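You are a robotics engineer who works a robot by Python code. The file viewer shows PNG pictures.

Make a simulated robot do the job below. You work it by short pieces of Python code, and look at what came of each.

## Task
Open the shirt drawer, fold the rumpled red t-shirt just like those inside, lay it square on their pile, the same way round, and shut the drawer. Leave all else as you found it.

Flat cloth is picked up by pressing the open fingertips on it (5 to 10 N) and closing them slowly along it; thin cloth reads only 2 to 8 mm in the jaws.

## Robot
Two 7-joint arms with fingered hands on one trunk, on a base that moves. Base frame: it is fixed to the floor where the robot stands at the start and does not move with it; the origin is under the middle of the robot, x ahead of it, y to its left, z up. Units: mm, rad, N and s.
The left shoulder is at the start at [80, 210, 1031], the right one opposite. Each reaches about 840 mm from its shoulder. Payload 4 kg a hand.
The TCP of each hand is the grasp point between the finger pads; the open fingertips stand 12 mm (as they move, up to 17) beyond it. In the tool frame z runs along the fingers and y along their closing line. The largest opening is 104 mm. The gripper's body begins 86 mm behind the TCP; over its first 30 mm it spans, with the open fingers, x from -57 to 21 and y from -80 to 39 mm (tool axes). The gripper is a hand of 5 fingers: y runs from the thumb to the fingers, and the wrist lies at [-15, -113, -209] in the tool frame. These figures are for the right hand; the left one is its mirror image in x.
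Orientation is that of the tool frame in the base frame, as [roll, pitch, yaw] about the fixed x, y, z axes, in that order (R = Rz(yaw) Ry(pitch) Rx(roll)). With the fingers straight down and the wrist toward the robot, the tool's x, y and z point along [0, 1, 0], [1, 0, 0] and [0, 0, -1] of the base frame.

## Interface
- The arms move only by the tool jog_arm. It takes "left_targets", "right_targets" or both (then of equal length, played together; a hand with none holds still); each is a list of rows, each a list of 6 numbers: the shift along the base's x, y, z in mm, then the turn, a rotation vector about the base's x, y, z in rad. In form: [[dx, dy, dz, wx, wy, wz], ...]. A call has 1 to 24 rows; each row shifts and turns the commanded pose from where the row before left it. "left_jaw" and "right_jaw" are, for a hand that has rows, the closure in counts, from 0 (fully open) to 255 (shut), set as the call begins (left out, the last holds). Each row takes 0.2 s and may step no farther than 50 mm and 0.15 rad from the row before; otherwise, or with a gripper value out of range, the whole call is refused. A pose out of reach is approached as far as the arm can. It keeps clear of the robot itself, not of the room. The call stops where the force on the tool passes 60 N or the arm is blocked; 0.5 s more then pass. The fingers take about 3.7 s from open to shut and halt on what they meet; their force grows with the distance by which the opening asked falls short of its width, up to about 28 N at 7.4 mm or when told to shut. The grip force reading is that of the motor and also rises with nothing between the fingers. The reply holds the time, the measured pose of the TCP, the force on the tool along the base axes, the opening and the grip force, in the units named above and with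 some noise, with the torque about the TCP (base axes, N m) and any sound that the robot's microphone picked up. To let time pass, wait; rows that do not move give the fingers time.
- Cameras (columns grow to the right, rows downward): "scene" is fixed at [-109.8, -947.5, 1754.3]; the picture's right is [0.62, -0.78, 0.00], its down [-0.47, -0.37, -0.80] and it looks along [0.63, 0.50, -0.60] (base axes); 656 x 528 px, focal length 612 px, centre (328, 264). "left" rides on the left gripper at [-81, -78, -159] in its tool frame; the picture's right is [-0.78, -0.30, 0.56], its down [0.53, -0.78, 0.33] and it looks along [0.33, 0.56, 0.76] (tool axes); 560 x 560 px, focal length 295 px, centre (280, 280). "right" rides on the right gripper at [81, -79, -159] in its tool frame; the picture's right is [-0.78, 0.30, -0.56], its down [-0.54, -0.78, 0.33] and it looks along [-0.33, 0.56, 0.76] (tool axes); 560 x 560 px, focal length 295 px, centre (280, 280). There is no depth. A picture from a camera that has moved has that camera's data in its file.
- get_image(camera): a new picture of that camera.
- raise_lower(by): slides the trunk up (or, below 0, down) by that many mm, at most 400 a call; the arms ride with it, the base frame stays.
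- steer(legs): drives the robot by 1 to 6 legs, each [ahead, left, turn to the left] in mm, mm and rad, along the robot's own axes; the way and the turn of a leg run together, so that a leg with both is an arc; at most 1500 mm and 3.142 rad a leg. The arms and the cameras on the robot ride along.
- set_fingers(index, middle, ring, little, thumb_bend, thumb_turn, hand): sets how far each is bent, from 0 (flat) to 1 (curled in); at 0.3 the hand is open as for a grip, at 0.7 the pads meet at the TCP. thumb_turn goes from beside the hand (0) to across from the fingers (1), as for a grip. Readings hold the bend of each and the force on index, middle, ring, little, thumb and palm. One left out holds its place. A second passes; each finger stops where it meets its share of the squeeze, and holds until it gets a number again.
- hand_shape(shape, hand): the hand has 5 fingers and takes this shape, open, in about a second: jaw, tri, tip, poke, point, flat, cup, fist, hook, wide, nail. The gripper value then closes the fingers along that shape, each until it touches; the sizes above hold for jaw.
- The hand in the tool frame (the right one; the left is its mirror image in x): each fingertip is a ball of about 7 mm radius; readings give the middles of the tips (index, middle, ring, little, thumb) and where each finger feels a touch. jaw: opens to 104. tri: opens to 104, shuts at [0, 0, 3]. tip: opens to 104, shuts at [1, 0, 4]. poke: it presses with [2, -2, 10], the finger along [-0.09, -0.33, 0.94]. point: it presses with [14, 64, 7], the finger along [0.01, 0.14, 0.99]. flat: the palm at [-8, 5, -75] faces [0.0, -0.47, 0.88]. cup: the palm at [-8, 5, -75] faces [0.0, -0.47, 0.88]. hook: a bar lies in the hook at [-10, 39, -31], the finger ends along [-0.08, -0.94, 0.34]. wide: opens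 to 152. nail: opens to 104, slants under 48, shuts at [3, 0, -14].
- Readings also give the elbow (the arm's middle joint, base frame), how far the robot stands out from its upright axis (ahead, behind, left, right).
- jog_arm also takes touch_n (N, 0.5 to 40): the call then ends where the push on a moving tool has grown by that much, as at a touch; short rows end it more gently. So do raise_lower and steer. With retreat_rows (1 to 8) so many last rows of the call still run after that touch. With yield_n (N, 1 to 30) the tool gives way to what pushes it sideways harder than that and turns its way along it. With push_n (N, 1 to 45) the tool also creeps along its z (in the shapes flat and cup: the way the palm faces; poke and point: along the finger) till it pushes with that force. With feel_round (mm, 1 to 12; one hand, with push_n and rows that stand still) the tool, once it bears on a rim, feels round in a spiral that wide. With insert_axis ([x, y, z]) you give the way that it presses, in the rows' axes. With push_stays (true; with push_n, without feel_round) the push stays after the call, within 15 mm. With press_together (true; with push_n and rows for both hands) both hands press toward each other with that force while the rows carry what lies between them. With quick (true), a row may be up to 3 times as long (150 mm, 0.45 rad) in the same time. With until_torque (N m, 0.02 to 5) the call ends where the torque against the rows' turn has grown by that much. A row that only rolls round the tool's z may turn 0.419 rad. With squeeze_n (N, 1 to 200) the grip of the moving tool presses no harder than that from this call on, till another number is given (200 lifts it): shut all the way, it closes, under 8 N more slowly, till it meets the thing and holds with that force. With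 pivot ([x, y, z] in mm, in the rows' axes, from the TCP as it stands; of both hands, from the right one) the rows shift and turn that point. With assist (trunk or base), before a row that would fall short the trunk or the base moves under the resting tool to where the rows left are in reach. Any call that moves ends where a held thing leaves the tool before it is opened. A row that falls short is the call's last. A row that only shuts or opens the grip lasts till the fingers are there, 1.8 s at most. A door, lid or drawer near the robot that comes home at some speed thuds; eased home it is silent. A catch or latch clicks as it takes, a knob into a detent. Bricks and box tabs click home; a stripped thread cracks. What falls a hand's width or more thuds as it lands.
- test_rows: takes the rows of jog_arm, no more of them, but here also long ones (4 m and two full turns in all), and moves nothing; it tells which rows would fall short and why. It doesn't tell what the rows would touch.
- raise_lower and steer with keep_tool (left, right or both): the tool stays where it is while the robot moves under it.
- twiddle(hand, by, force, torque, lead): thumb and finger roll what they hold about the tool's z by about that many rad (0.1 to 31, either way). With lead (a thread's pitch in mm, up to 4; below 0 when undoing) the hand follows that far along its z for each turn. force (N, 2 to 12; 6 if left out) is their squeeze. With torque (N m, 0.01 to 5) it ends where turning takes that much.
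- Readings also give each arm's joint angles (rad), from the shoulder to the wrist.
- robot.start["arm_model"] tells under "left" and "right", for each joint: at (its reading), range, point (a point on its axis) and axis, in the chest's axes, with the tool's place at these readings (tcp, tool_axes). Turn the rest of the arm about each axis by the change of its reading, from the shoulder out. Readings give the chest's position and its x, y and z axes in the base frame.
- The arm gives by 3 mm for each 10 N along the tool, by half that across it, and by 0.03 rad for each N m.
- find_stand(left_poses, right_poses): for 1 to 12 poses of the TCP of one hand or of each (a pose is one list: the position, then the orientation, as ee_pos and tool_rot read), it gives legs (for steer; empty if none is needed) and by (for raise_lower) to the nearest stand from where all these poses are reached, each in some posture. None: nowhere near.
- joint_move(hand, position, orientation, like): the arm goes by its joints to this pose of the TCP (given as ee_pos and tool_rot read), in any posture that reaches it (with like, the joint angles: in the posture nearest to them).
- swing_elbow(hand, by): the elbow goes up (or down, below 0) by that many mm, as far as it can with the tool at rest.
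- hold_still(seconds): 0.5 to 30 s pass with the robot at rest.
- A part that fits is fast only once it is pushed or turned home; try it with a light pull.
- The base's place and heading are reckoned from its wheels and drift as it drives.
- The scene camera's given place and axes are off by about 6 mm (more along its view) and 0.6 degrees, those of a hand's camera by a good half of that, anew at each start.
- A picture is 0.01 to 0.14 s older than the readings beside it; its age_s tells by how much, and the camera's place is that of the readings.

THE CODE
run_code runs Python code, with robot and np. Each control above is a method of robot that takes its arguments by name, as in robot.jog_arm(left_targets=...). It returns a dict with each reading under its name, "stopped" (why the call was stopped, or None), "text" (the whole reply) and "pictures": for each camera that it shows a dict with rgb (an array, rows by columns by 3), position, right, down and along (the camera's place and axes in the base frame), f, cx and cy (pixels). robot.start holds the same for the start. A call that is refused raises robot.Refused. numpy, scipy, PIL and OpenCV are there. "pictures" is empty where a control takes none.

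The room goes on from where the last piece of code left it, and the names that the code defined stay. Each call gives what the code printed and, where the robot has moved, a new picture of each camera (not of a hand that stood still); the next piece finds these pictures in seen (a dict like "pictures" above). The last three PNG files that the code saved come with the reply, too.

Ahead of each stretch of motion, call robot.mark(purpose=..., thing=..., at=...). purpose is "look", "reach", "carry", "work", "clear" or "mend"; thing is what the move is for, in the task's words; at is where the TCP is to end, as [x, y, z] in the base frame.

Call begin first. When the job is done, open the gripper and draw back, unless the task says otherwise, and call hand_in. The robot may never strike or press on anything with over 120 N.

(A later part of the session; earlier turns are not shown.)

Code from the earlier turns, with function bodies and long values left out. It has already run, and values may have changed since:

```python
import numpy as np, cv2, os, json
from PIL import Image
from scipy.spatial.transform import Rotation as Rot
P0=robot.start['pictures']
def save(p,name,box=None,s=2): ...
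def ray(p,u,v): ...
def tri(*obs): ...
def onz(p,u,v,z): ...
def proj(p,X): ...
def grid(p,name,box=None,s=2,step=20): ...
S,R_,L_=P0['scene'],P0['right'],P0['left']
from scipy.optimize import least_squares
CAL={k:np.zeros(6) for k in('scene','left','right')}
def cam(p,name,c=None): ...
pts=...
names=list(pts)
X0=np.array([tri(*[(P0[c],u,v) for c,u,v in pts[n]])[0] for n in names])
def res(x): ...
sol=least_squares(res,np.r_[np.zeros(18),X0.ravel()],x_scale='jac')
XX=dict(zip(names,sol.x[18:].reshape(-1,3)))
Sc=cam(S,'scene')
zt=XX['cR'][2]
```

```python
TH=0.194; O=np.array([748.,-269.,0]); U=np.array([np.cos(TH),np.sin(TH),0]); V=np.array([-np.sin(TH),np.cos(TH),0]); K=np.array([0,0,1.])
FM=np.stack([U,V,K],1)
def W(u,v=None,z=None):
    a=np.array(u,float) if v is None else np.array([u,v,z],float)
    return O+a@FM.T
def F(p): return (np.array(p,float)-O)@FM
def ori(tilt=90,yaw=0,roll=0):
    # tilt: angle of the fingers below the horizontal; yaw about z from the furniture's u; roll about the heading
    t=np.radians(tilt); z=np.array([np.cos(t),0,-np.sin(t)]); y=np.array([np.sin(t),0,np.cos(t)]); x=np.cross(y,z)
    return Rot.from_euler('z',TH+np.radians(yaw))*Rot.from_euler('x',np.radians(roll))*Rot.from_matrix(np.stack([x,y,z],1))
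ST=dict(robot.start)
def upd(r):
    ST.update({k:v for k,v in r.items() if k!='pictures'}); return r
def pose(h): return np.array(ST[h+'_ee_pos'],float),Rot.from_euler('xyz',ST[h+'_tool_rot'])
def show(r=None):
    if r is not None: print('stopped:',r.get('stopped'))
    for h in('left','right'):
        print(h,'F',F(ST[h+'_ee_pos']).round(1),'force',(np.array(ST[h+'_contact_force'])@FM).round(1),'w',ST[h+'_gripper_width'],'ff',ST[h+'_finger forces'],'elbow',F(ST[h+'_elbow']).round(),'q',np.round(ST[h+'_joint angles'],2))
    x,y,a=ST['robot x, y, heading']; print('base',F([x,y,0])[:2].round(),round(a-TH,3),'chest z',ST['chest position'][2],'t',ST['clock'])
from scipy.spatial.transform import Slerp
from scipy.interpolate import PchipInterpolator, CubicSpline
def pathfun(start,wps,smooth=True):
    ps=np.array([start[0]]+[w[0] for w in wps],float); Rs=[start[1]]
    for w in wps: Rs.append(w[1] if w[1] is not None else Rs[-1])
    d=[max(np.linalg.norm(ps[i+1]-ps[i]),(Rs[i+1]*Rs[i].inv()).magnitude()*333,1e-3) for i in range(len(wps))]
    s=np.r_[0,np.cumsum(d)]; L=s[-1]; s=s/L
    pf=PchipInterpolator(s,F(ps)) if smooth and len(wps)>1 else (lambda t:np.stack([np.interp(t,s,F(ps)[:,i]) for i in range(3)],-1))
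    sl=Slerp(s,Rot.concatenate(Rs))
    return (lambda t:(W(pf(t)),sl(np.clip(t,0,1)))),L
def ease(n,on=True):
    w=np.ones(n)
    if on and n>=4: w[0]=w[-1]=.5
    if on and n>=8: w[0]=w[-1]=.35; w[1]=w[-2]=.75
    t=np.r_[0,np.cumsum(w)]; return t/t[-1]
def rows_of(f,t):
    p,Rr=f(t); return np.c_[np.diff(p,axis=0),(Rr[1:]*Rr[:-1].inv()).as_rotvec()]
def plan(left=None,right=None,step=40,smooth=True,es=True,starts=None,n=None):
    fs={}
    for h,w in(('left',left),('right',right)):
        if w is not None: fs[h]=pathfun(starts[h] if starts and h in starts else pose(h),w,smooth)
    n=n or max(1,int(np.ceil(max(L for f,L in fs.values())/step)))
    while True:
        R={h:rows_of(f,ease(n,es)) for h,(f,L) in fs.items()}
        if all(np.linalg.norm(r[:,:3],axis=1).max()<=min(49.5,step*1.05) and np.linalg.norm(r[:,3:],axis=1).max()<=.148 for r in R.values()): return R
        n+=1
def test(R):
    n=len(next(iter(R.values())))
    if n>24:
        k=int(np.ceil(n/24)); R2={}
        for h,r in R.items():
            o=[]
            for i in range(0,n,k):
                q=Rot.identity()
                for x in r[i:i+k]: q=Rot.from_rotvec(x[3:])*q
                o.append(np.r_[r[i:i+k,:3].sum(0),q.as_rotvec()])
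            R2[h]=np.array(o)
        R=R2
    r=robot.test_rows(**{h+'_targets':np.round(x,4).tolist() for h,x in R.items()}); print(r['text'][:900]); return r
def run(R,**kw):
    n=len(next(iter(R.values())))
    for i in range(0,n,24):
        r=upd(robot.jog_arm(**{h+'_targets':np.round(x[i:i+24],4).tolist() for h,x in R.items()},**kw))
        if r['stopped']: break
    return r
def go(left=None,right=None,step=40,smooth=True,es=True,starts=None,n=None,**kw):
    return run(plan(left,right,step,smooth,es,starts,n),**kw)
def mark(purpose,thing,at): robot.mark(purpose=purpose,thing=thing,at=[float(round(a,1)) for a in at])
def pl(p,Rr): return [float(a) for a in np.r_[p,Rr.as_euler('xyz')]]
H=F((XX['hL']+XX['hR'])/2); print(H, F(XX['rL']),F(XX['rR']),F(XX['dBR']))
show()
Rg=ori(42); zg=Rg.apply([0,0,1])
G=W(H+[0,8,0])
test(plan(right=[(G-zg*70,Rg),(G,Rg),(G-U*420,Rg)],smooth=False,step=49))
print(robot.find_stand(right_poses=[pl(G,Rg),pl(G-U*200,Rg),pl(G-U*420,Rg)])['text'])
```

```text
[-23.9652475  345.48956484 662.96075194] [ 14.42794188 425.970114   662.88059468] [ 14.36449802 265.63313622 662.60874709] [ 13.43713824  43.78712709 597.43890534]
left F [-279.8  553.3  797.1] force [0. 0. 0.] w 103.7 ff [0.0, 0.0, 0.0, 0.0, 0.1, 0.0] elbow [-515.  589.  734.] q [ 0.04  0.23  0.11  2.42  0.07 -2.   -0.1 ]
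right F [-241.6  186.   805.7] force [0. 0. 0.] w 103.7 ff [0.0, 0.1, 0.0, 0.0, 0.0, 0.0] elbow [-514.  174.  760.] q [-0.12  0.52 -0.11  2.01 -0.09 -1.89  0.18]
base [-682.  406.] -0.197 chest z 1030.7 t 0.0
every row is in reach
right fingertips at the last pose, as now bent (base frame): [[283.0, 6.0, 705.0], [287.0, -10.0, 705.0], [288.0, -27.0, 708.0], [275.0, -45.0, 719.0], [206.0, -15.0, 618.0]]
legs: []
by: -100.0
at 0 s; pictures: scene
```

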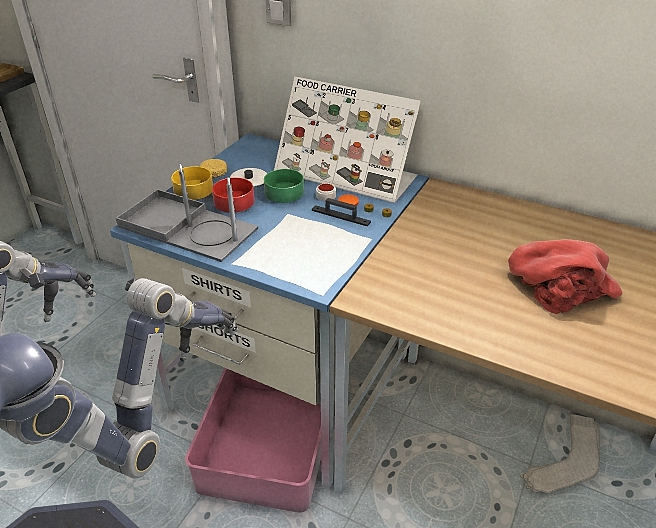

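```python
AM=robot.start['arm_model']
def fk(h,q,chest=None):
    m=AM[h]; Rr=np.eye(3); t=np.zeros(3); J=[]
    for i in range(7):
        a=np.array(m['axis'][i]); a=a/np.linalg.norm(a); p=np.array(m['point'][i])
        J.append((Rr@p+t,Rr@a))
        Ri=Rot.from_rotvec(a*(q[i]-m['at'][i])).as_matrix()
        t=Rr@(p-Ri@p)+t; Rr=Rr@Ri
    cp,ca=chest if chest is not None else (np.array(ST['chest position']),np.array(ST['chest axes']).T)
    return cp+ca@(Rr@np.array(m['tcp'])+t), ca@Rr@np.array(m['tool_axes']).T, [cp+ca@j[0] for j in J]
def chest_at(u,v,z,a=0): return W(u,v,z),Rot.from_euler('z',TH+a).as_matrix()
def ik(h,p,Rr,q0=None,chest=None,w=.6):
    q0=np.array(ST[h+'_joint angles'] if q0 is None else q0); lo,hi=np.array(AM[h]['range']).T
    def r(q):
        a,b,_=fk(h,q,chest); return np.r_[a-p,300*(Rot.from_matrix(b)*Rr.inv()).as_rotvec(),w*(q-q0)]
    s=least_squares(r,np.clip(q0,lo+.021,hi-.021),bounds=(lo+.02,hi-.02))
    return s.x,np.linalg.norm(s.fun[:6]),fk(h,s.x,chest)[2]
CT={}
for h in('left','right'):
    p,Rr=pose(h); c=cam(P0[h],h)
    CT[h]=(Rr.inv().apply(c['position']-p),Rr.inv().as_matrix()@np.stack([c['right'],c['down'],c['along']],1))
    print(h,CT[h][0].round(1),fk(h,ST[h+'_joint angles'])[0]-p)
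def camat(h,p,Rr):
    M=Rr.as_matrix()@CT[h][1]; return dict(position=p+Rr.apply(CT[h][0]),right=M[:,0],down=M[:,1],along=M[:,2],f=295.2,cx=280,cy=280)
corn=W([[-400,45,700],[-400,645,700],[0,645,700],[0,45,700],[-200,345,680]])
for pos,o in [((-270,560,960),(100,-40,-10)),((-300,520,950),(95,-50,0)),((-250,520,950),(105,-40,-15)),((-250,480,950),(100,-45,-20)),((-250,480,950),(100,-45,20))]:
    Rr=ori(*o); q,e,J=ik('left',W(pos),Rr); c=camat('left',W(pos),Rr)
    print(pos,o,round(e,1),q.round(2),F(J[3]).round(),F(c['position']).round(),(c['along']@FM).round(2),proj(c,corn).round().tolist())
q=None
for d in (0,200,420):
    q,e,J=ik('right',G-U*d,Rg,q); print(d,e,q.round(2),F(J[3]).round(),F(J[5]).round())
```

```text
left [ -83.3  -79.6 -157.9] [-1.41718654 -0.01848     0.9570009 ]
right [  84.9  -78.5 -158.6] [-1.23313962 -0.91582613  1.39487506]
(-270, 560, 960) (100, -40, -10) 0.0 [ 1.    1.32 -0.68  1.91  1.62 -1.99  0.36] [-374.  815.  942.] [-343.  552. 1141.] [ 0.43 -0.13 -0.89] [[557.0, 63.0], [418.0, 467.0], [185.0, 336.0], [314.0, 64.0], [354.0, 219.0]]
(-300, 520, 950) (95, -50, 0) 0.0 [ 0.89  1.29 -0.65  2.14  1.55 -1.99  0.37] [-352.  790.  934.] [-406.  517. 1114.] [ 0.57 -0.16 -0.81] [[512.0, 34.0], [451.0, 495.0], [202.0, 382.0], [279.0, 102.0], [340.0, 237.0]]
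(-250, 520, 950) (105, -40, -15) 0.0 [ 0.83  1.31 -0.73  1.78  1.57 -1.99  0.39] [-342.  781.  940.] [-301.  516. 1139.] [ 0.32 -0.15 -0.94] [[529.0, 92.0], [399.0, 494.0], [152.0, 359.0], [291.0, 67.0], [334.0, 236.0]]
(-250, 480, 950) (100, -45, -20) 0.0 [ 0.69  1.2  -0.62  1.77  1.5  -1.99  0.38] [-328.  740.  908.] [-300.  502. 1138.] [ 0.31 -0.28 -0.91] [[485.0, 148.0], [394.0, 562.0], [124.0, 414.0], [269.0, 122.0], [314.0, 280.0]]
(-250, 480, 950) (100, -45, 20) 0.0 [ 0.64  1.55 -0.95  2.05  1.24 -1.99  0.51] [-300.  743. 1014.] [-382.  420. 1081.] [ 0.72  0.13 -0.68] [[782.0, -269.0], [560.0, 518.0], [277.0, 359.0], [320.0, 13.0], [414.0, 199.0]]
0 0.012912687826093188 [-0.12  0.59 -0.91  0.91 -1.29 -0.63  1.87] [-490.  159.  774.] [-255.  339.  719.]
200 0.003101578567035334 [-0.11 -0.17 -0.64  1.57 -1.71 -0.56  1.68] [-710.  180.  738.] [-455.  339.  719.]
420 0.0022496811564542353 [-0.56 -0.71 -0.6   1.77 -2.12 -1.02  1.97] [-835.  102.  814.] [-675.  339.  719.]
at 0 s; pictures: none, as the robot has not moved
```

```python
Lp=(W(-270,540,930),ori(92,-35,-18))
q,e,J=ik('left',*Lp); print(q.round(2),e,F(J[3]).round(),proj(camat('left',*Lp),corn).round().tolist())
R=plan(left=[Lp],right=[(G-zg*130+V*-30,ori(55)),(G-zg*55,Rg)])
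t=test(R)
if 'every row' in t['text']:
    mark('reach','shirt drawer handle',G-zg*55)
    r=run(R,right_jaw=150); show(r); print(r['text'])
```

```text
[ 0.95  1.02 -0.55  2.04  1.44 -1.99  0.4 ] 0.005360959330040282 [-391.  777.  860.] [[574.0, 147.0], [384.0, 552.0], [156.0, 348.0], [340.0, 111.0], [355.0, 259.0]]
every row is in reach
left fingertips at the last pose, as now bent (base frame): [[428.0, 178.0, 928.0], [436.0, 193.0, 922.0], [444.0, 208.0, 920.0], [450.0, 227.0, 934.0], [324.0, 232.0, 931.0]]
right fingertips at the last pose, as now bent (base frame): [[654.0, 79.0, 741.0], [659.0, 63.0, 742.0], [659.0, 45.0, 744.0], [647.0, 28.0, 755.0], [578.0, 58.0, 655.0]]
stopped: None
left F [-271.1  540.   930.5] force [ 2.3 -0.2 -1.3] w 103.7 ff [0.0, 0.1, 0.1, 0.0, 0.0, 0.0] elbow [-446.  862.  944.] q [ 1.29  1.32 -0.94  2.06  1.7  -1.57  0.41]
right F [-65.2 354.5 699.4] force [-0.  -0.2  0.3] w 42.9 ff [0.0, 0.0, 0.0, 0.0, 0.0, 0.1] elbow [-564.  199.  741.] q [-0.42  0.34 -0.27  1.23 -1.33 -0.48  1.45]
base [-682.  406.] -0.197 chest z 1030.5 t 5.7
clock: 5.7
left_ee_pos: [377.9, 208.6, 930.5]
left_tool_rot: [-3.107, 0.314, 1.157]
left_contact_force: [2.3, 0.2, -1.3]
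left_moment: [-0.19, 0.32, -0.22]
left_gripper_width: 103.7
left_finger_force: 0.1
left_shape: jaw
left_bend: [0.3, 0.3, 0.3, 0.3, 0.3, 0.97]
left_finger forces: [0.0, 0.1, 0.1, 0.0, 0.0, 0.0]
left_fingertips: [[-5.8, 57.5, 3.4], [10.8, 59.4, 4.0], [27.5, 60.0, 0.2], [43.0, 56.7, -18.9], [-0.6, -59.2, 2.1]]
left_joint angles: [1.292, 1.318, -0.939, 2.058, 1.705, -1.567, 0.414]
left_elbow: [144.0, 491.0, 944.0]
right_ee_pos: [615.7, 66.3, 699.4]
right_tool_rot: [2.304, -0.004, 1.761]
right_contact_force: [0.0, -0.2, 0.3]
right_moment: [-0.26, 0.11, -0.03]
right_gripper_width: 42.9
right_finger_force: 0.1
right_shape: jaw
right_bend: [0.53, 0.54, 0.53, 0.53, 0.54, 1.0]
right_finger forces: [0.0, 0.0, 0.0, 0.0, 0.0, 0.1]
right_fingertips: [[6.2, 29.1, 3.8], [-11.1, 29.2, 3.3], [-26.9, 28.9, -0.5], [-43.6, 30.9, -12.6], [-0.3, -28.9, 2.6]]
right_joint angles: [-0.422, 0.337, -0.267, 1.229, -1.333, -0.485, 1.449]
right_elbow: [156.0, -182.0, 741.0]
left joints allow a turn about the tool's z of: [2.269, -0.873]
right joints allow a turn about the tool's z of: [2.443, -0.175]
trunk travel left (down, up): [-406.0, 434.0]
robot x, y, heading: [0.1, -2.1, -0.003]
stands out: [650.0, 270.0, 570.0, 290.0]
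chest position: [2.1, 1.3, 1030.5]
chest axes: [[1.0, 0.0, -0.002], [0.0, 1.0, -0.0012], [0.002, 0.0012, 1.0]]
at 6 s; pictures: scene, right, left
```

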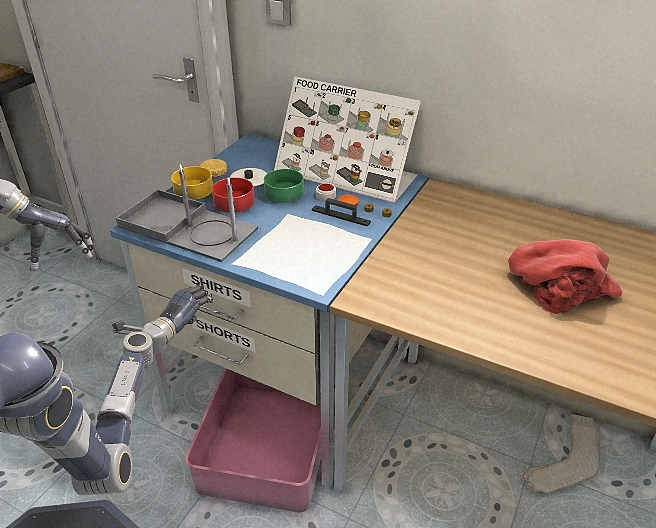

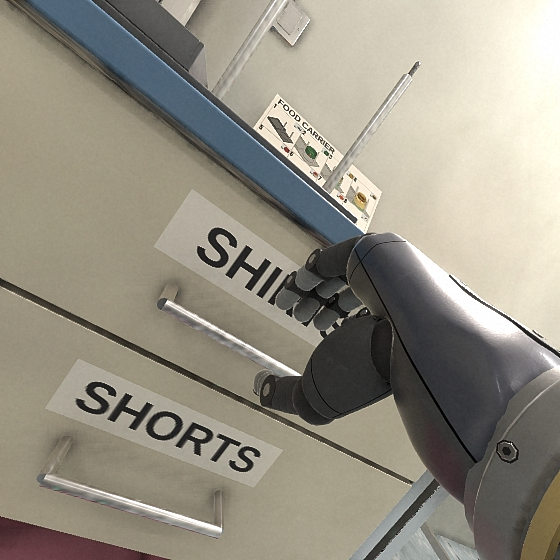

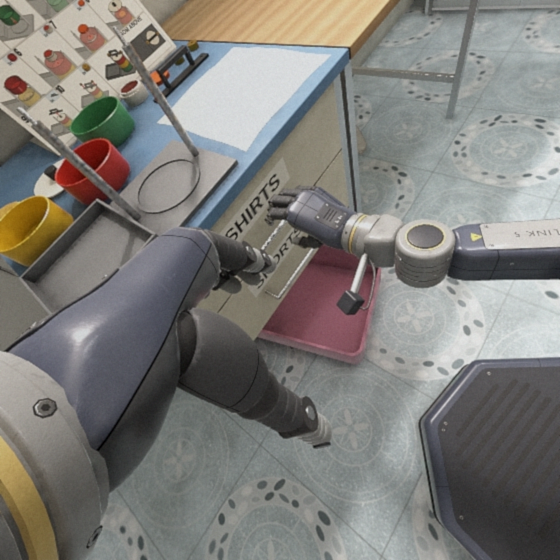

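```python
def cams(): return {k:cam(v,k) for k,v in seen.items()}
C=cams()
for k in C:
    print(k,[proj(C[k],XX[n]).round(1).tolist() for n in('hL','hR','rL','sL','sR','lBL','lTL')])
print(F(onz(C['left'],452,117,0)),F(onz(C['left'],434,12,0)))
```

```text
scene [[185.1, 299.8], [234.4, 317.8], [193.9, 291.8], [193.7, 344.2], [239.9, 362.5], [184.2, 282.7], [181.3, 267.3]]
right [[160.7, 305.6], [324.9, 396.2], [168.7, 289.6], [40.6, 480.6], [217.0, 532.1], [150.3, 248.3], [188.6, 191.5]]
left [[251.6, 262.4], [297.9, 200.7], [237.5, 254.8], [277.5, 297.8], [313.3, 246.6], [223.4, 260.9], [209.5, 244.8]]
[  16.33730045 -912.77233887    0.        ] [  498.60592704 -1841.67196306     0.        ]
at 6 s; pictures: none, as the robot has not moved
```

```python
mark('reach','shirt drawer handle',G+zg*4)
r=go(right=[(G+zg*4,Rg)],step=18); show(r)
r=upd(robot.jog_arm(right_targets=[[0]*6]*3,right_jaw=255)); show(r)
r=upd(robot.hold_still(seconds=0.8)); show(r); print(r['right_fingertips'],r['right_finger_force'])
```

```text
stopped: None
left F [-270.9  540.1  930.5] force [ 2.   0.3 -2.3] w 103.7 ff [0.0, 0.1, 0.0, 0.0, 0.1, 0.1] elbow [-446.  862.  944.] q [ 1.29  1.32 -0.94  2.06  1.7  -1.57  0.41]
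right F [-21.8 352.3 660.4] force [ 1.  -0.5  0.4] w 42.9 ff [0.0, 0.1, 0.0, 0.0, 0.0, 0.1] elbow [-522.  203.  756.] q [-0.38  0.48 -0.33  0.91 -1.63 -0.46  1.85]
base [-682.  406.] -0.197 chest z 1030.5 t 7.7
stopped: None
left F [-270.   539.9  930.1] force [ 2.  -0.7 -2.9] w 103.7 ff [0.0, 0.0, 0.1, 0.0, 0.1, 0.1] elbow [-446.  862.  944.] q [ 1.29  1.32 -0.94  2.06  1.7  -1.57  0.42]
right F [-20.1 351.8 657.6] force [ 5.5 -1.1  1.2] w 0.0 ff [12.5, 3.4, 3.4, 9.0, 26.2, 0.0] elbow [-521.  202.  757.] q [-0.38  0.49 -0.34  0.9  -1.64 -0.45  1.84]
base [-682.  406.] -0.197 chest z 1030.4 t 10.3
stopped: None
left F [-270.   539.9  930.1] force [ 1.1 -0.6 -2.9] w 103.7 ff [0.0, 0.0, 0.0, 0.0, 0.0, 0.0] elbow [-446.  862.  944.] q [ 1.29  1.32 -0.94  2.06  1.7  -1.57  0.42]
right F [-20.2 351.7 657.6] force [ 5.9 -1.1  1. ] w 0.0 ff [12.6, 3.0, 3.6, 8.8, 25.7, 0.0] elbow [-521.  202.  757.] q [-0.38  0.49 -0.34  0.9  -1.64 -0.45  1.85]
base [-682.  406.] -0.197 chest z 1030.4 t 11.1
[[7.0, 3.9, 3.0], [-9.2, 1.9, 1.8], [-27.7, 3.5, 0.1], [-42.2, 8.3, -11.1], [1.4, -4.2, 1.8]] 28.5
at 11 s; pictures: scene, right
```

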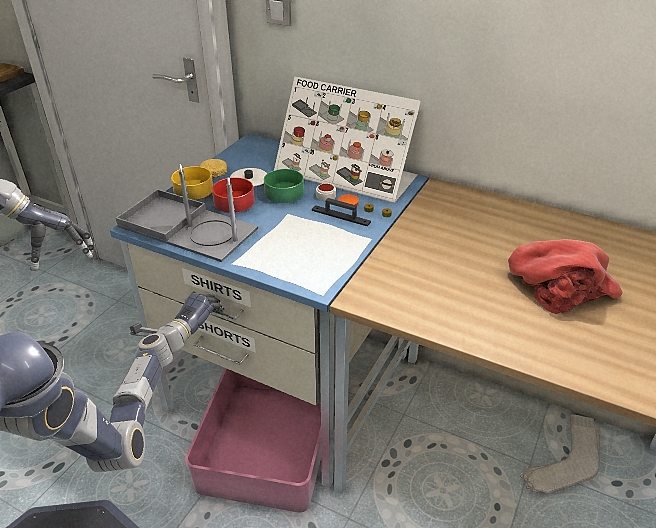

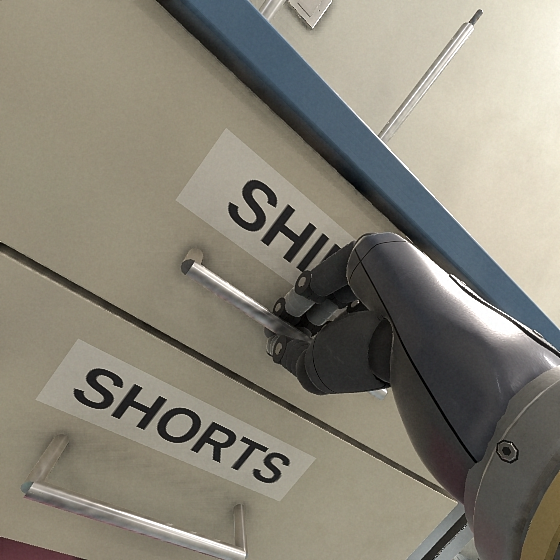

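```python
p,Rr=pose('right')
mark('work','shirt drawer',p-U*300)
r=go(right=[(p-U*300,None)],step=20,yield_n=8); show(r); print(r['text'][:300])
```

```text
stopped: None
left F [-269.8  540.1  929.9] force [ 0.8  0.  -0.9] w 103.7 ff [0.1, 0.0, 0.0, 0.0, 0.1, 0.1] elbow [-446.  862.  944.] q [ 1.29  1.32 -0.94  2.06  1.7  -1.57  0.41]
right F [-319.1  354.4  657.2] force [ 8.3  6.2 -4.1] w 0.0 ff [14.0, 3.9, 3.7, 4.8, 25.7, 0.0] elbow [-769.  134.  762.] q [-0.54 -0.41 -0.41  1.72 -1.85 -0.76  1.8 ]
base [-682.  406.] -0.197 chest z 1030.4 t 14.9
clock: 14.9
left_ee_pos: [379.1, 208.9, 929.9]
left_tool_rot: [-3.107, 0.314, 1.157]
left_contact_force: [0.8, 0.2, -0.9]
left_moment: [-0.16, 0.03, -0.13]
left_gripper_width: 103.7
left_finger_force: 0.0
left_shape: jaw
left_bend: [0.3, 0.3, 0.3, 0.3, 0.3, 0.97]
left_finger forces: [0.1, 0.0, 0.0,
at 15 s; pictures: scene, right
```

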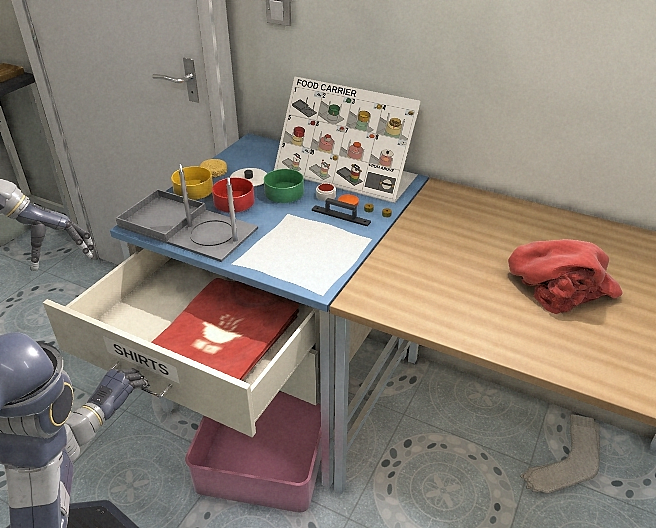

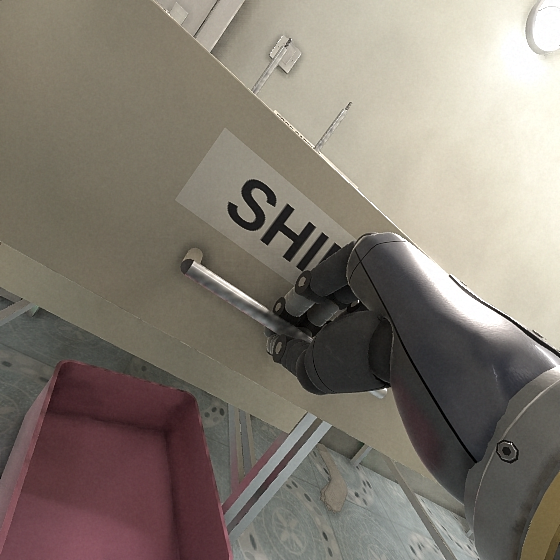

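```python
def snap(k): return cam(robot.get_image(camera=k)['pictures'][k],k)
def avg(k,n=4):
    ps=[snap(k) for i in range(n)]; p=ps[-1]; p['rgb']=np.mean([q['rgb'] for q in ps],0).round().astype(np.uint8); return p
L1=avg('left'); S1=avg('scene')
save(L1,'a.png',s=2); grid(S1,'b.png',(30,230,340,440),4.5,10)
```

```text
at 15 s; pictures: a.png, b.png
```

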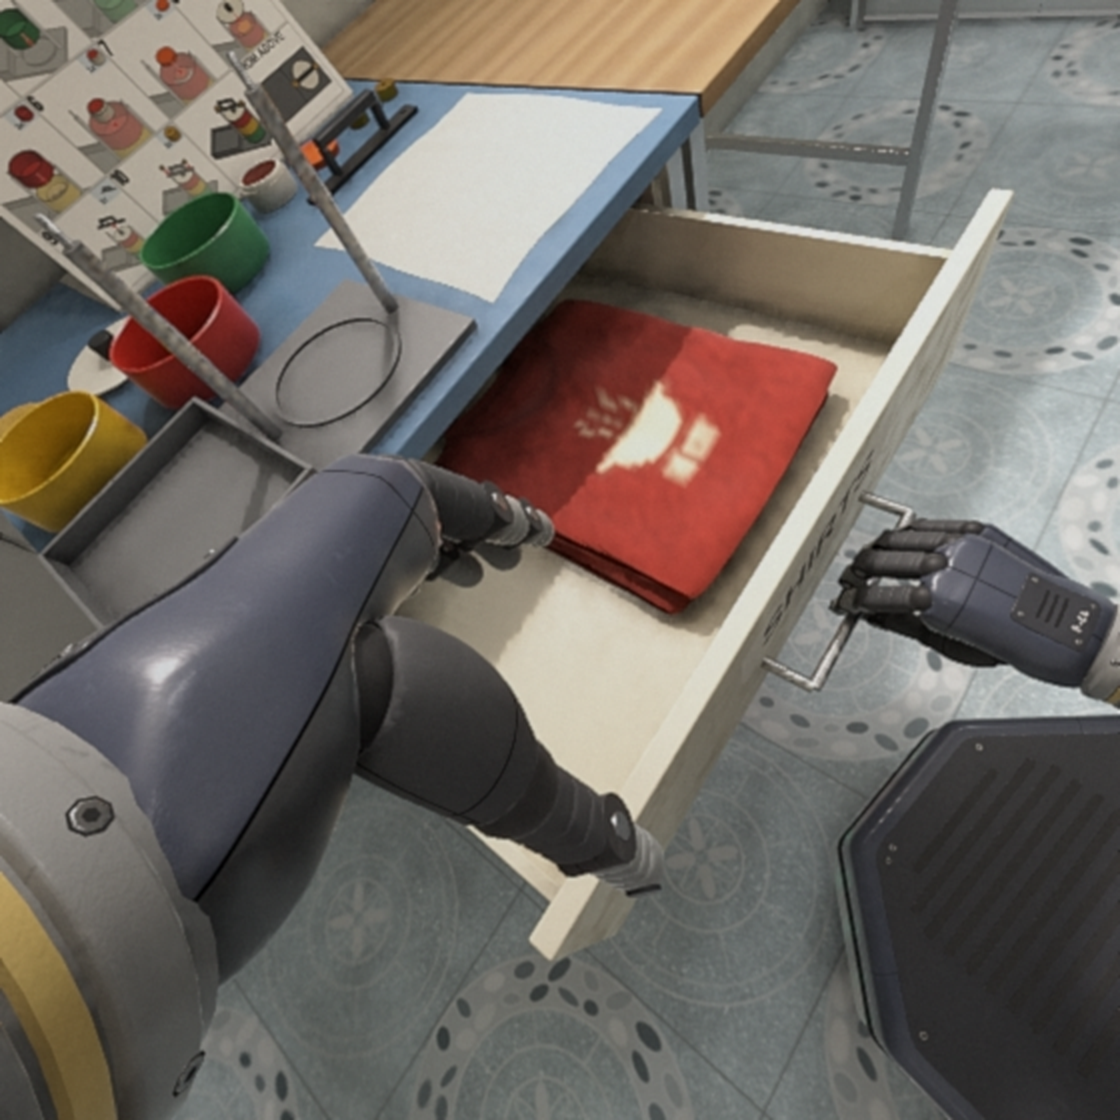

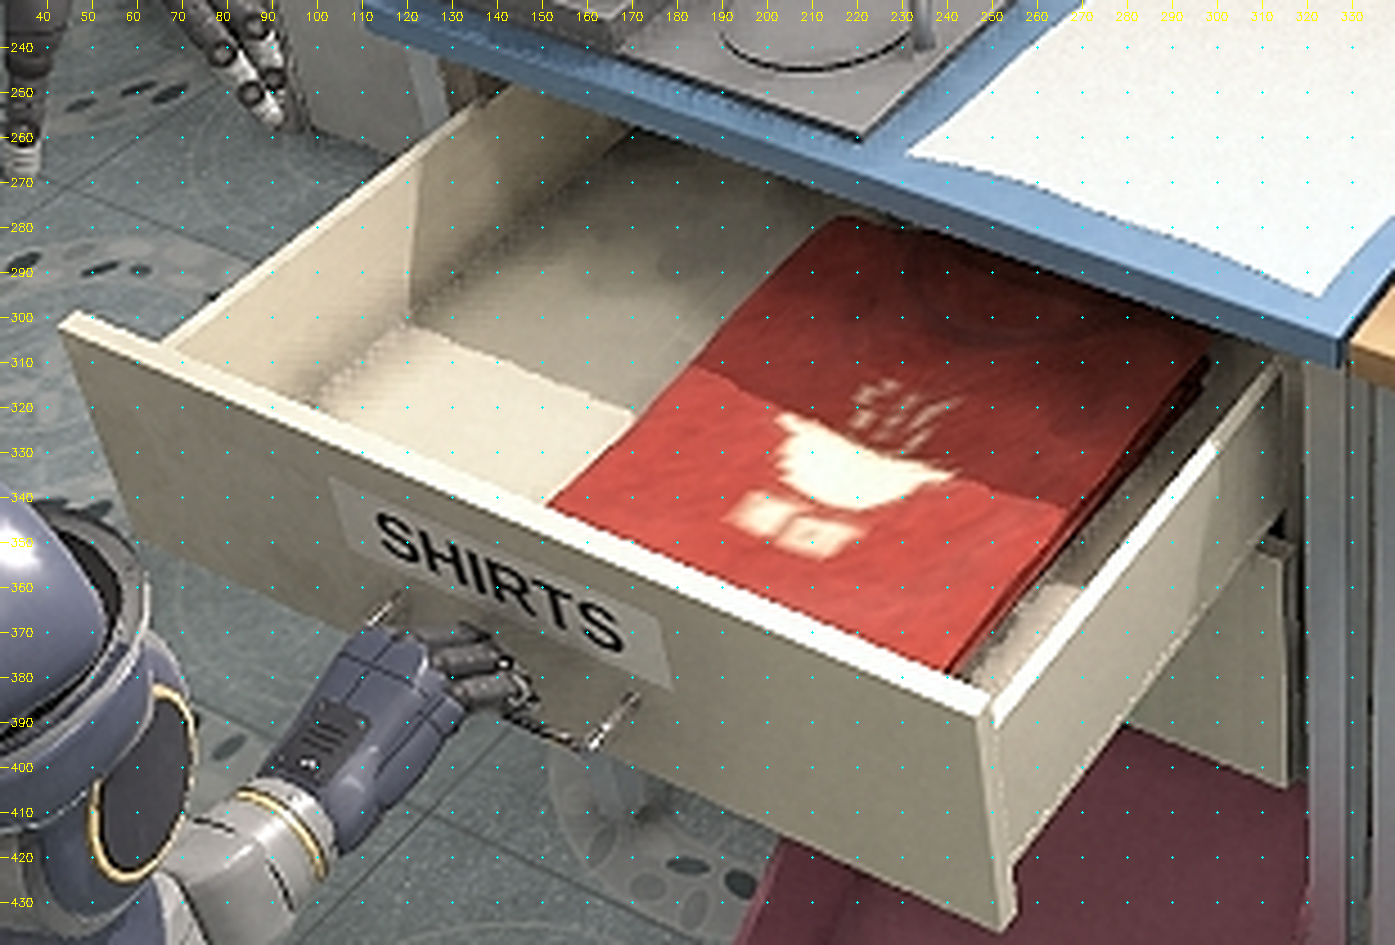

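```python
for n,o in dict(bowlL=((L1,299,235),(S1,203,322)),bowlR=((L1,330,191),(S1,241.5,335))).items():
    x,e=tri(*o); print(n,F(x).round(),e)
zp=F(x)[2]
print([F(onz(L1,u,v,zp)).round() for u,v in[(418,182),(345,299),(283,149)]],[F(onz(S1,u,v,zp)).round() for u,v in[(215,277),(299,305),(152,341),(239,378)]])
p,Rr=pose('right')
test(plan(right=[(p-U*170,None)],step=15))
```

```text
bowlL [-70. 333. 658.] [0.2, 0.2]
bowlR [-67. 215. 657.] [1.3, 1.3]
[array([-212.,  139.,  657.]), array([-213.,  407.,  657.]), array([106., 141., 657.])] [array([102., 417., 657.]), array([106., 140., 657.]), array([-188.,  406.,  657.]), array([-192.,  138.,  657.])]
right hand would fall short: row 13 (row 13: the arm would meet the robot's body; short by 3.0 mm and 0.0 rad; no clear posture reaches the last pose from here; it does with the base 71.0 mm ahead and 71.0 to the left; it does with the tool turned by [-0.052, 0.262, 0.0] rad about the base axes; with assist the robot looks for a place from which the rows are in reach)
right fingertips at the last pose, as now bent (base frame): [[201.0, -10.0, 662.0], [202.0, -28.0, 661.0], [205.0, -44.0, 664.0], [203.0, -60.0, 677.0], [196.0, -17.0, 657.0]]
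at 15 s; pictures: scene
```

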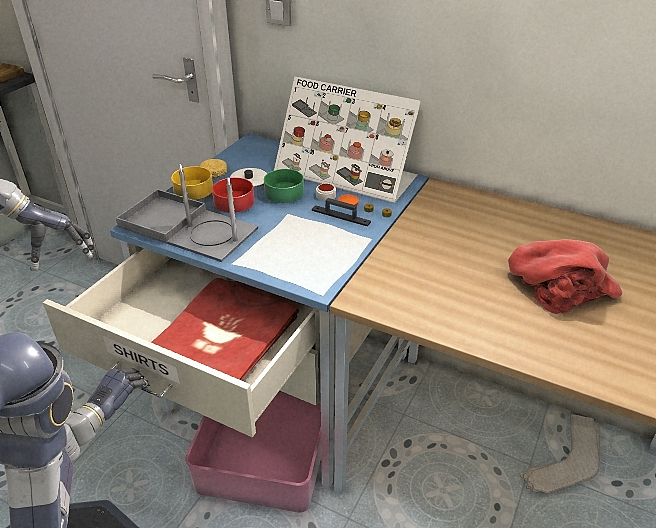

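```python
p,Rr=pose('right')
mark('work','shirt drawer',p-U*155)
r=go(right=[(p-U*155,None)],step=14,yield_n=8,touch_n=14); show(r)
```

```text
stopped: None
left F [-270.   540.1  930. ] force [ 3.4  2.  -1.6] w 103.7 ff [0.0, 0.0, 0.0, 0.0, 0.1, 0.0] elbow [-445.  862.  944.] q [ 1.29  1.32 -0.94  2.05  1.7  -1.57  0.41]
right F [-475.   355.4  657.1] force [ 8.9  6.9 -4.2] w 0.0 ff [14.5, 3.9, 3.8, 5.0, 25.8, 0.0] elbow [-819.   76.  813.] q [-0.7  -0.7  -0.64  1.74 -2.07 -1.18  1.95]
base [-682.  406.] -0.197 chest z 1030.4 t 21.5
at 22 s; pictures: scene, right
```

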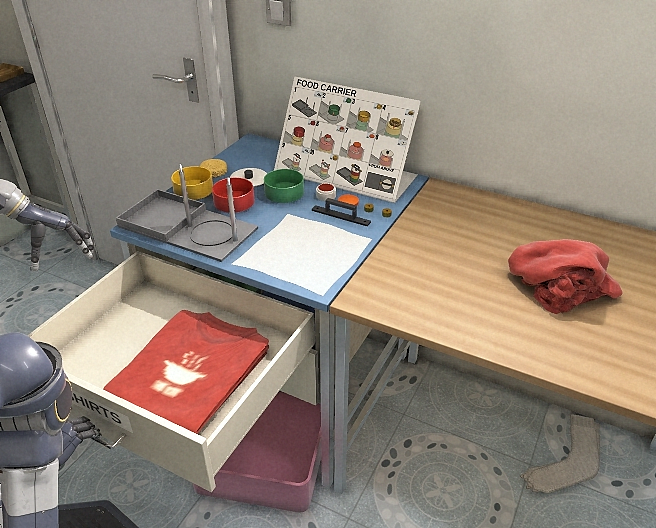

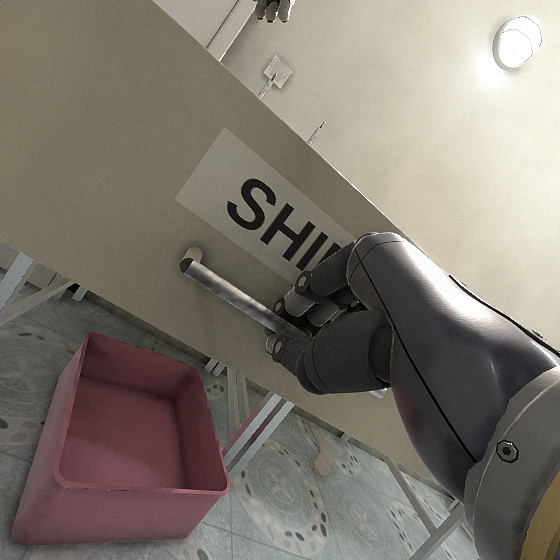

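```python
L2=avg('left',6); S2=avg('scene',6)
def gam(p,g=0.7):
    q=dict(p); q['rgb']=(255*(p['rgb']/255.)**g).astype(np.uint8); return q
save(gam(L2),'a.png',box=(280,120,520,380),s=5); save(gam(S2),'b.png',box=(95,295,285,440),s=7)
def ortho(p,z,box,s=2.,name=None,step=50):
    # box: u0,u1,v0,v1 ; picture up = +u, left = +v
    u0,u1,v0,v1=box
    uu=u1-(np.arange(int((u1-u0)*s))+.5)/s; vv=v1-(np.arange(int((v1-v0)*s))+.5)/s
    g=np.stack(np.broadcast_arrays(uu[:,None],vv[None,:],z),-1).astype(float)
    X=W(g); m=proj(p,X).astype(np.float32); m[((X-p['position'])@p['along'])<20]=-99
    im=cv2.remap(p['rgb'],m[...,0],m[...,1],cv2.INTER_CUBIC)
    if step:
        for u in range(int(np.ceil(u0/step))*step,int(u1),step):
            y=int((u1-u)*s); cv2.putText(im,str(u),(2,y+4),0,.42,(255,255,0),1)
            for v in range(int(np.ceil(v0/step))*step,int(v1),step): cv2.circle(im,(int((v1-v)*s),y),1,(0,255,255),-1)
        for v in range(int(np.ceil(v0/step))*step,int(v1),step): cv2.putText(im,str(v),(int((v1-v)*s)-14,12),0,.42,(255,255,0),1)
    if name: Image.fromarray(im).save(name)
    return im
Image.fromarray(np.hstack([ortho(gam(p),657,(-420,10,80,460),2) for p in(L2,S2)])).save('c.png')
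```

```text
at 22 s; pictures: a.png, b.png, c.png
```

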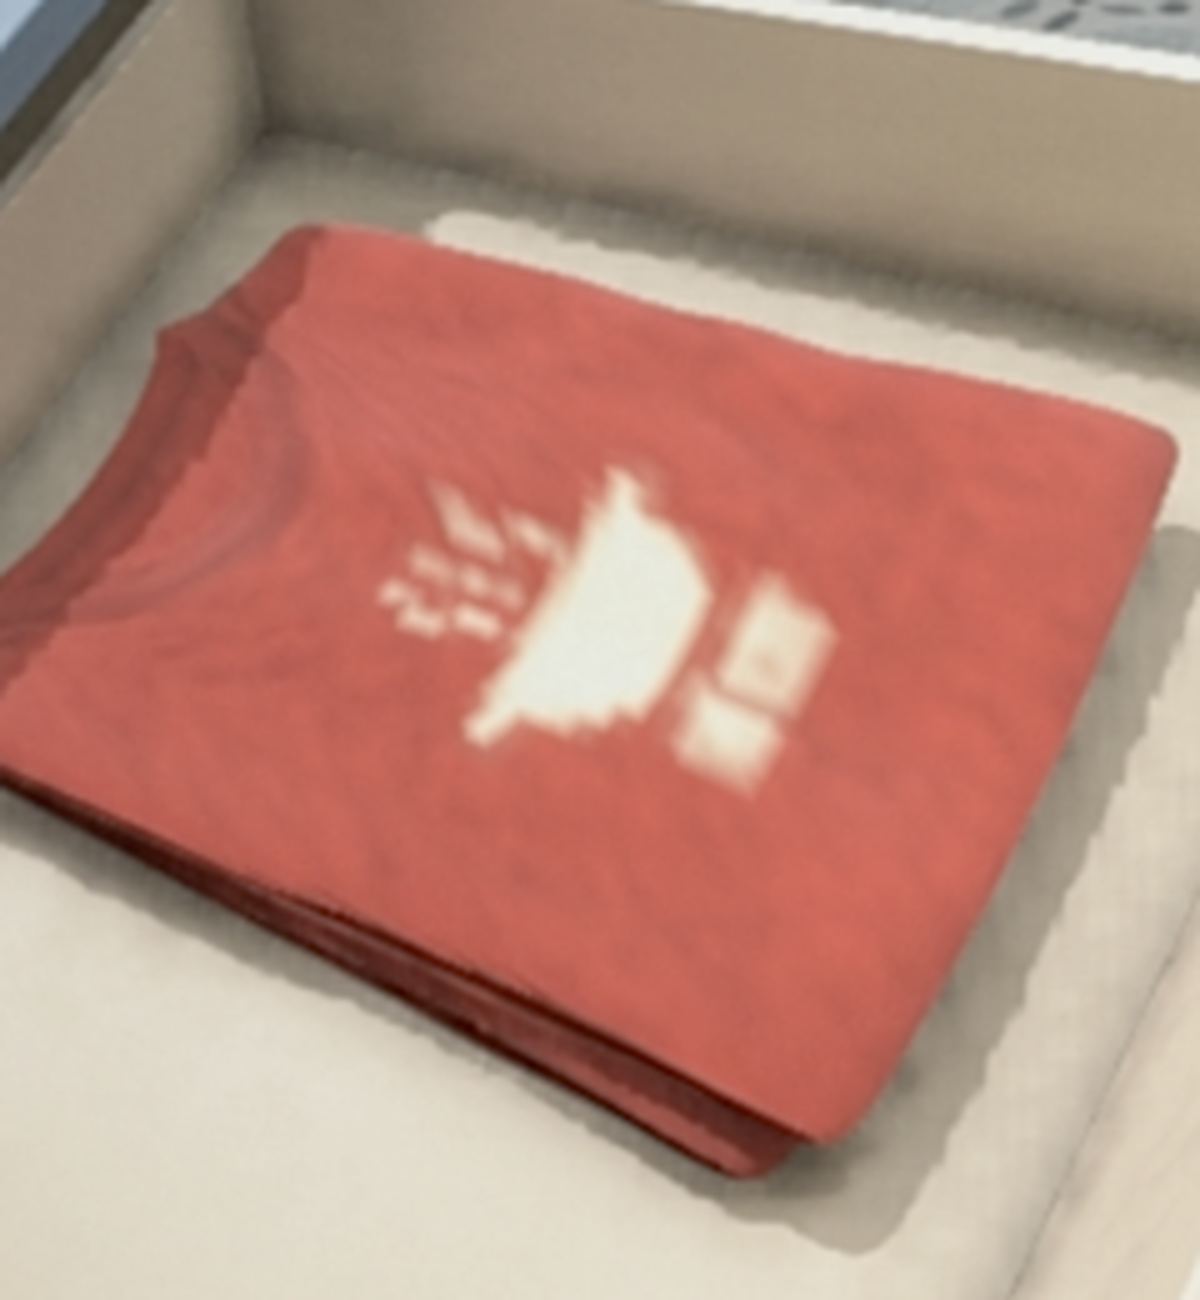

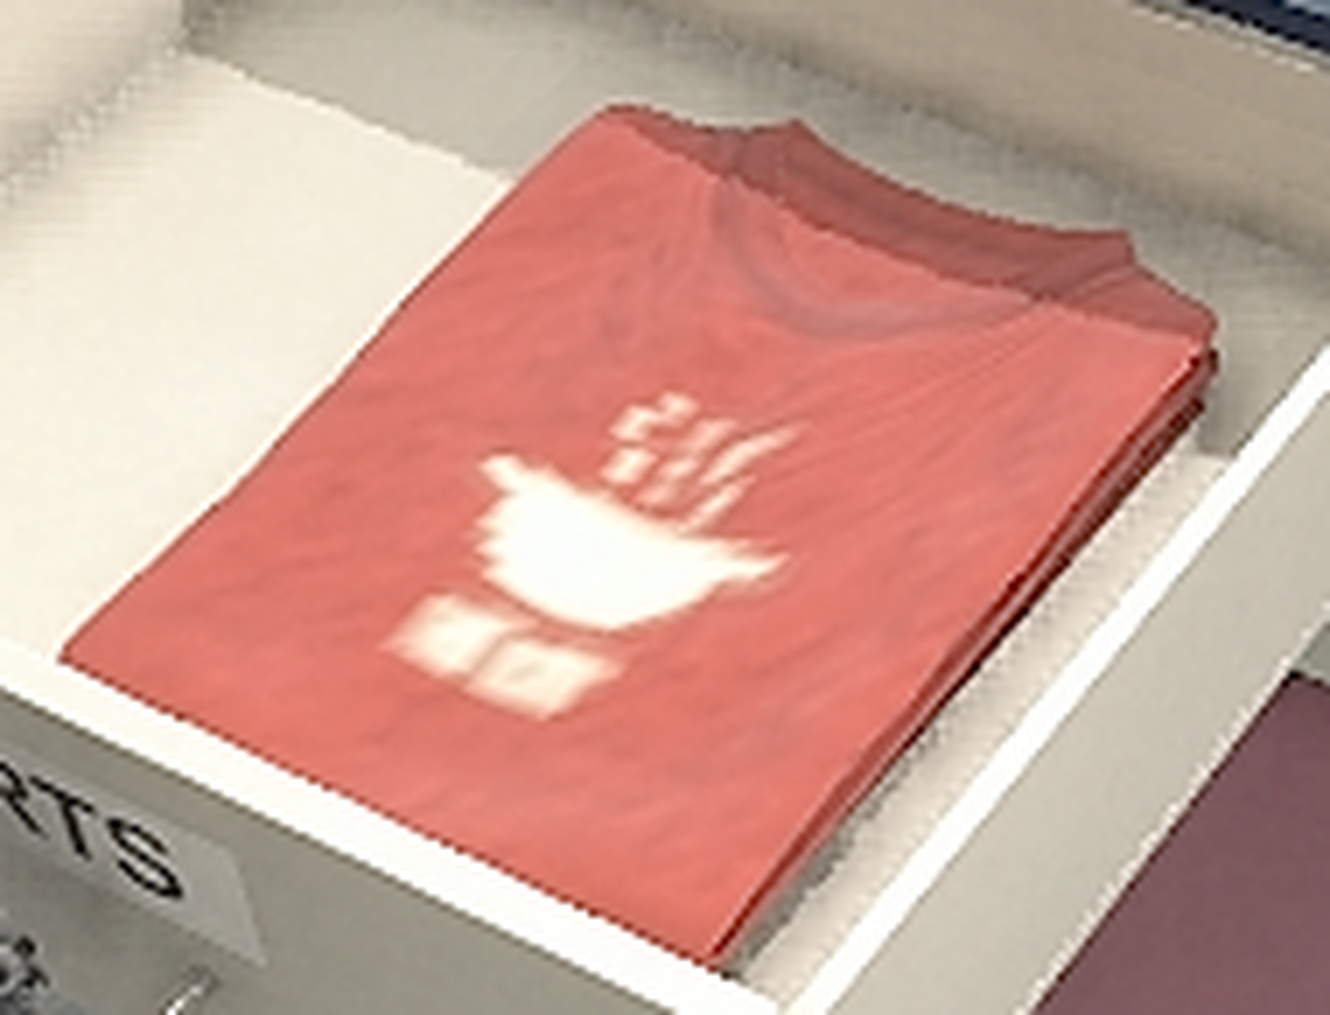

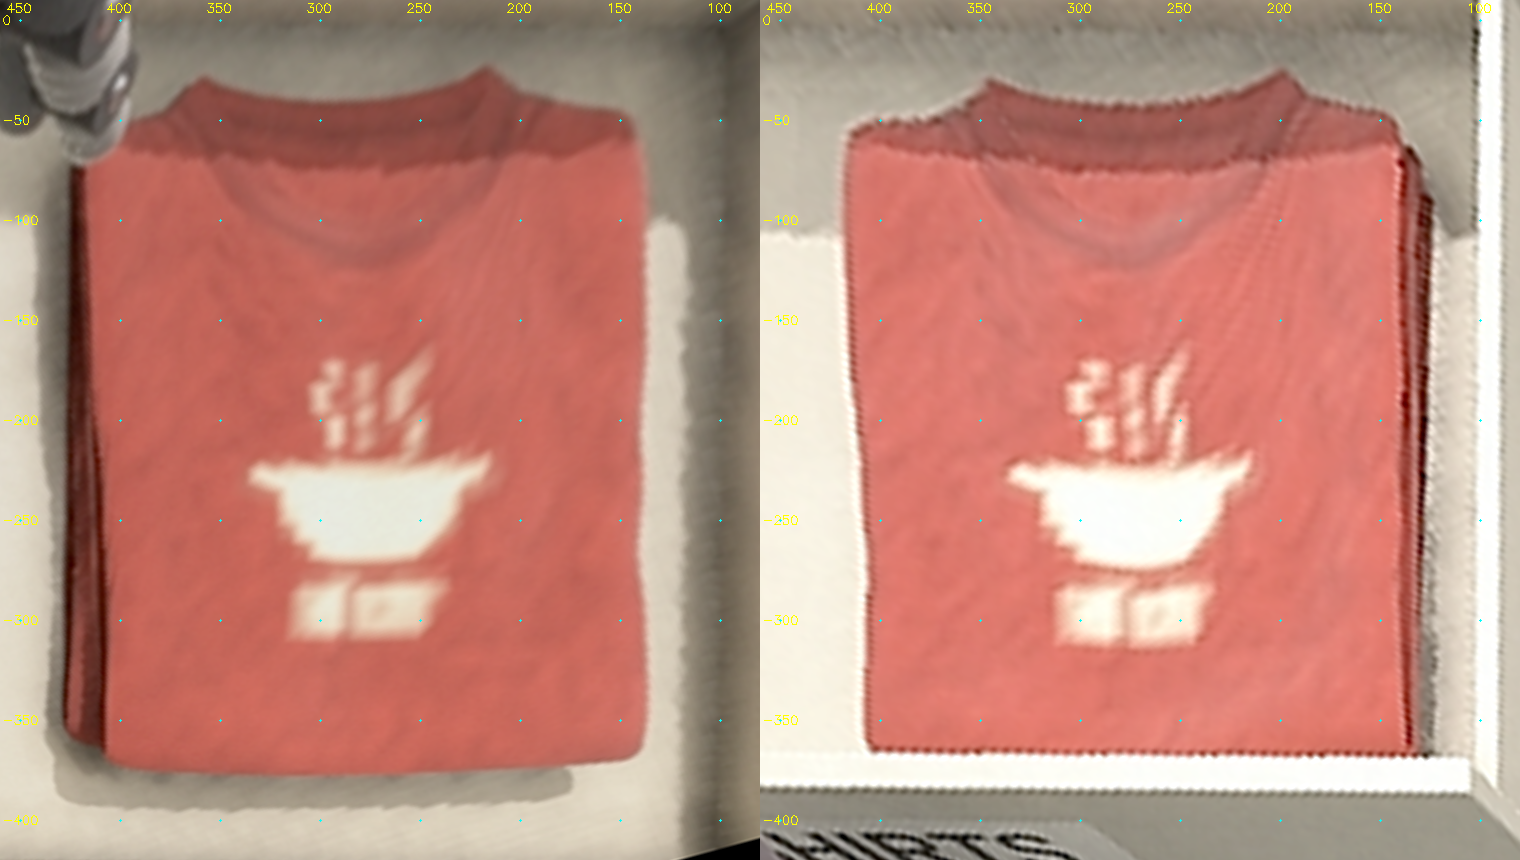

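```python
def vplane(p,v,box,s=4):
    u0,u1,z0,z1=box
    uu=u0+(np.arange(int((u1-u0)*s))+.5)/s; zz=z1-(np.arange(int((z1-z0)*s*2))+.5)/s/2
    g=np.stack(np.broadcast_arrays(uu[None,:],v,zz[:,None]),-1).astype(float)
    m=proj(p,W(g)).astype(np.float32); return cv2.remap(p['rgb'],m[...,0],m[...,1],cv2.INTER_CUBIC)
Image.fromarray(np.vstack([vplane(gam(L2,.5),408,(-400,-20,590,675),3.5),vplane(gam(S2,.5),139,(-400,-20,600,675),3.5)])).save('a.png')
ortho(L2,798,(-100,750,-1400,100),.8,'b.png',100)
print('sock',[F(onz(S2,u,v,10)).round() for u,v in[(524,478),(535,492),(597,470),(593,420),(572,416)]])
print('wall foot',[F(onz(S2,u,v,0)).round() for u,v in[(430,362),(540,402),(650,442)]])
print('heap',[F(onz(S2,u,v,798)).round() for u,v in[(510,272),(556,313),(620,297)]])
print(F(onz(L2,452,117,0)))
```

```text
sock [array([ 335., -545.,   10.]), array([ 300., -588.,   10.]), array([ 474., -752.,   10.]), array([ 680., -710.,   10.]), array([ 664., -640.,   10.])]
wall foot [array([693., -99.,   0.]), array([ 686., -526.,    0.]), array([ 681., -899.,    0.])]
heap [array([ 324., -360.,  798.]), array([ 217., -495.,  798.]), array([ 348., -622.,  798.])]
[  16.72806543 -912.33955402    0.        ]
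at 22 s; pictures: a.png, b.png
```

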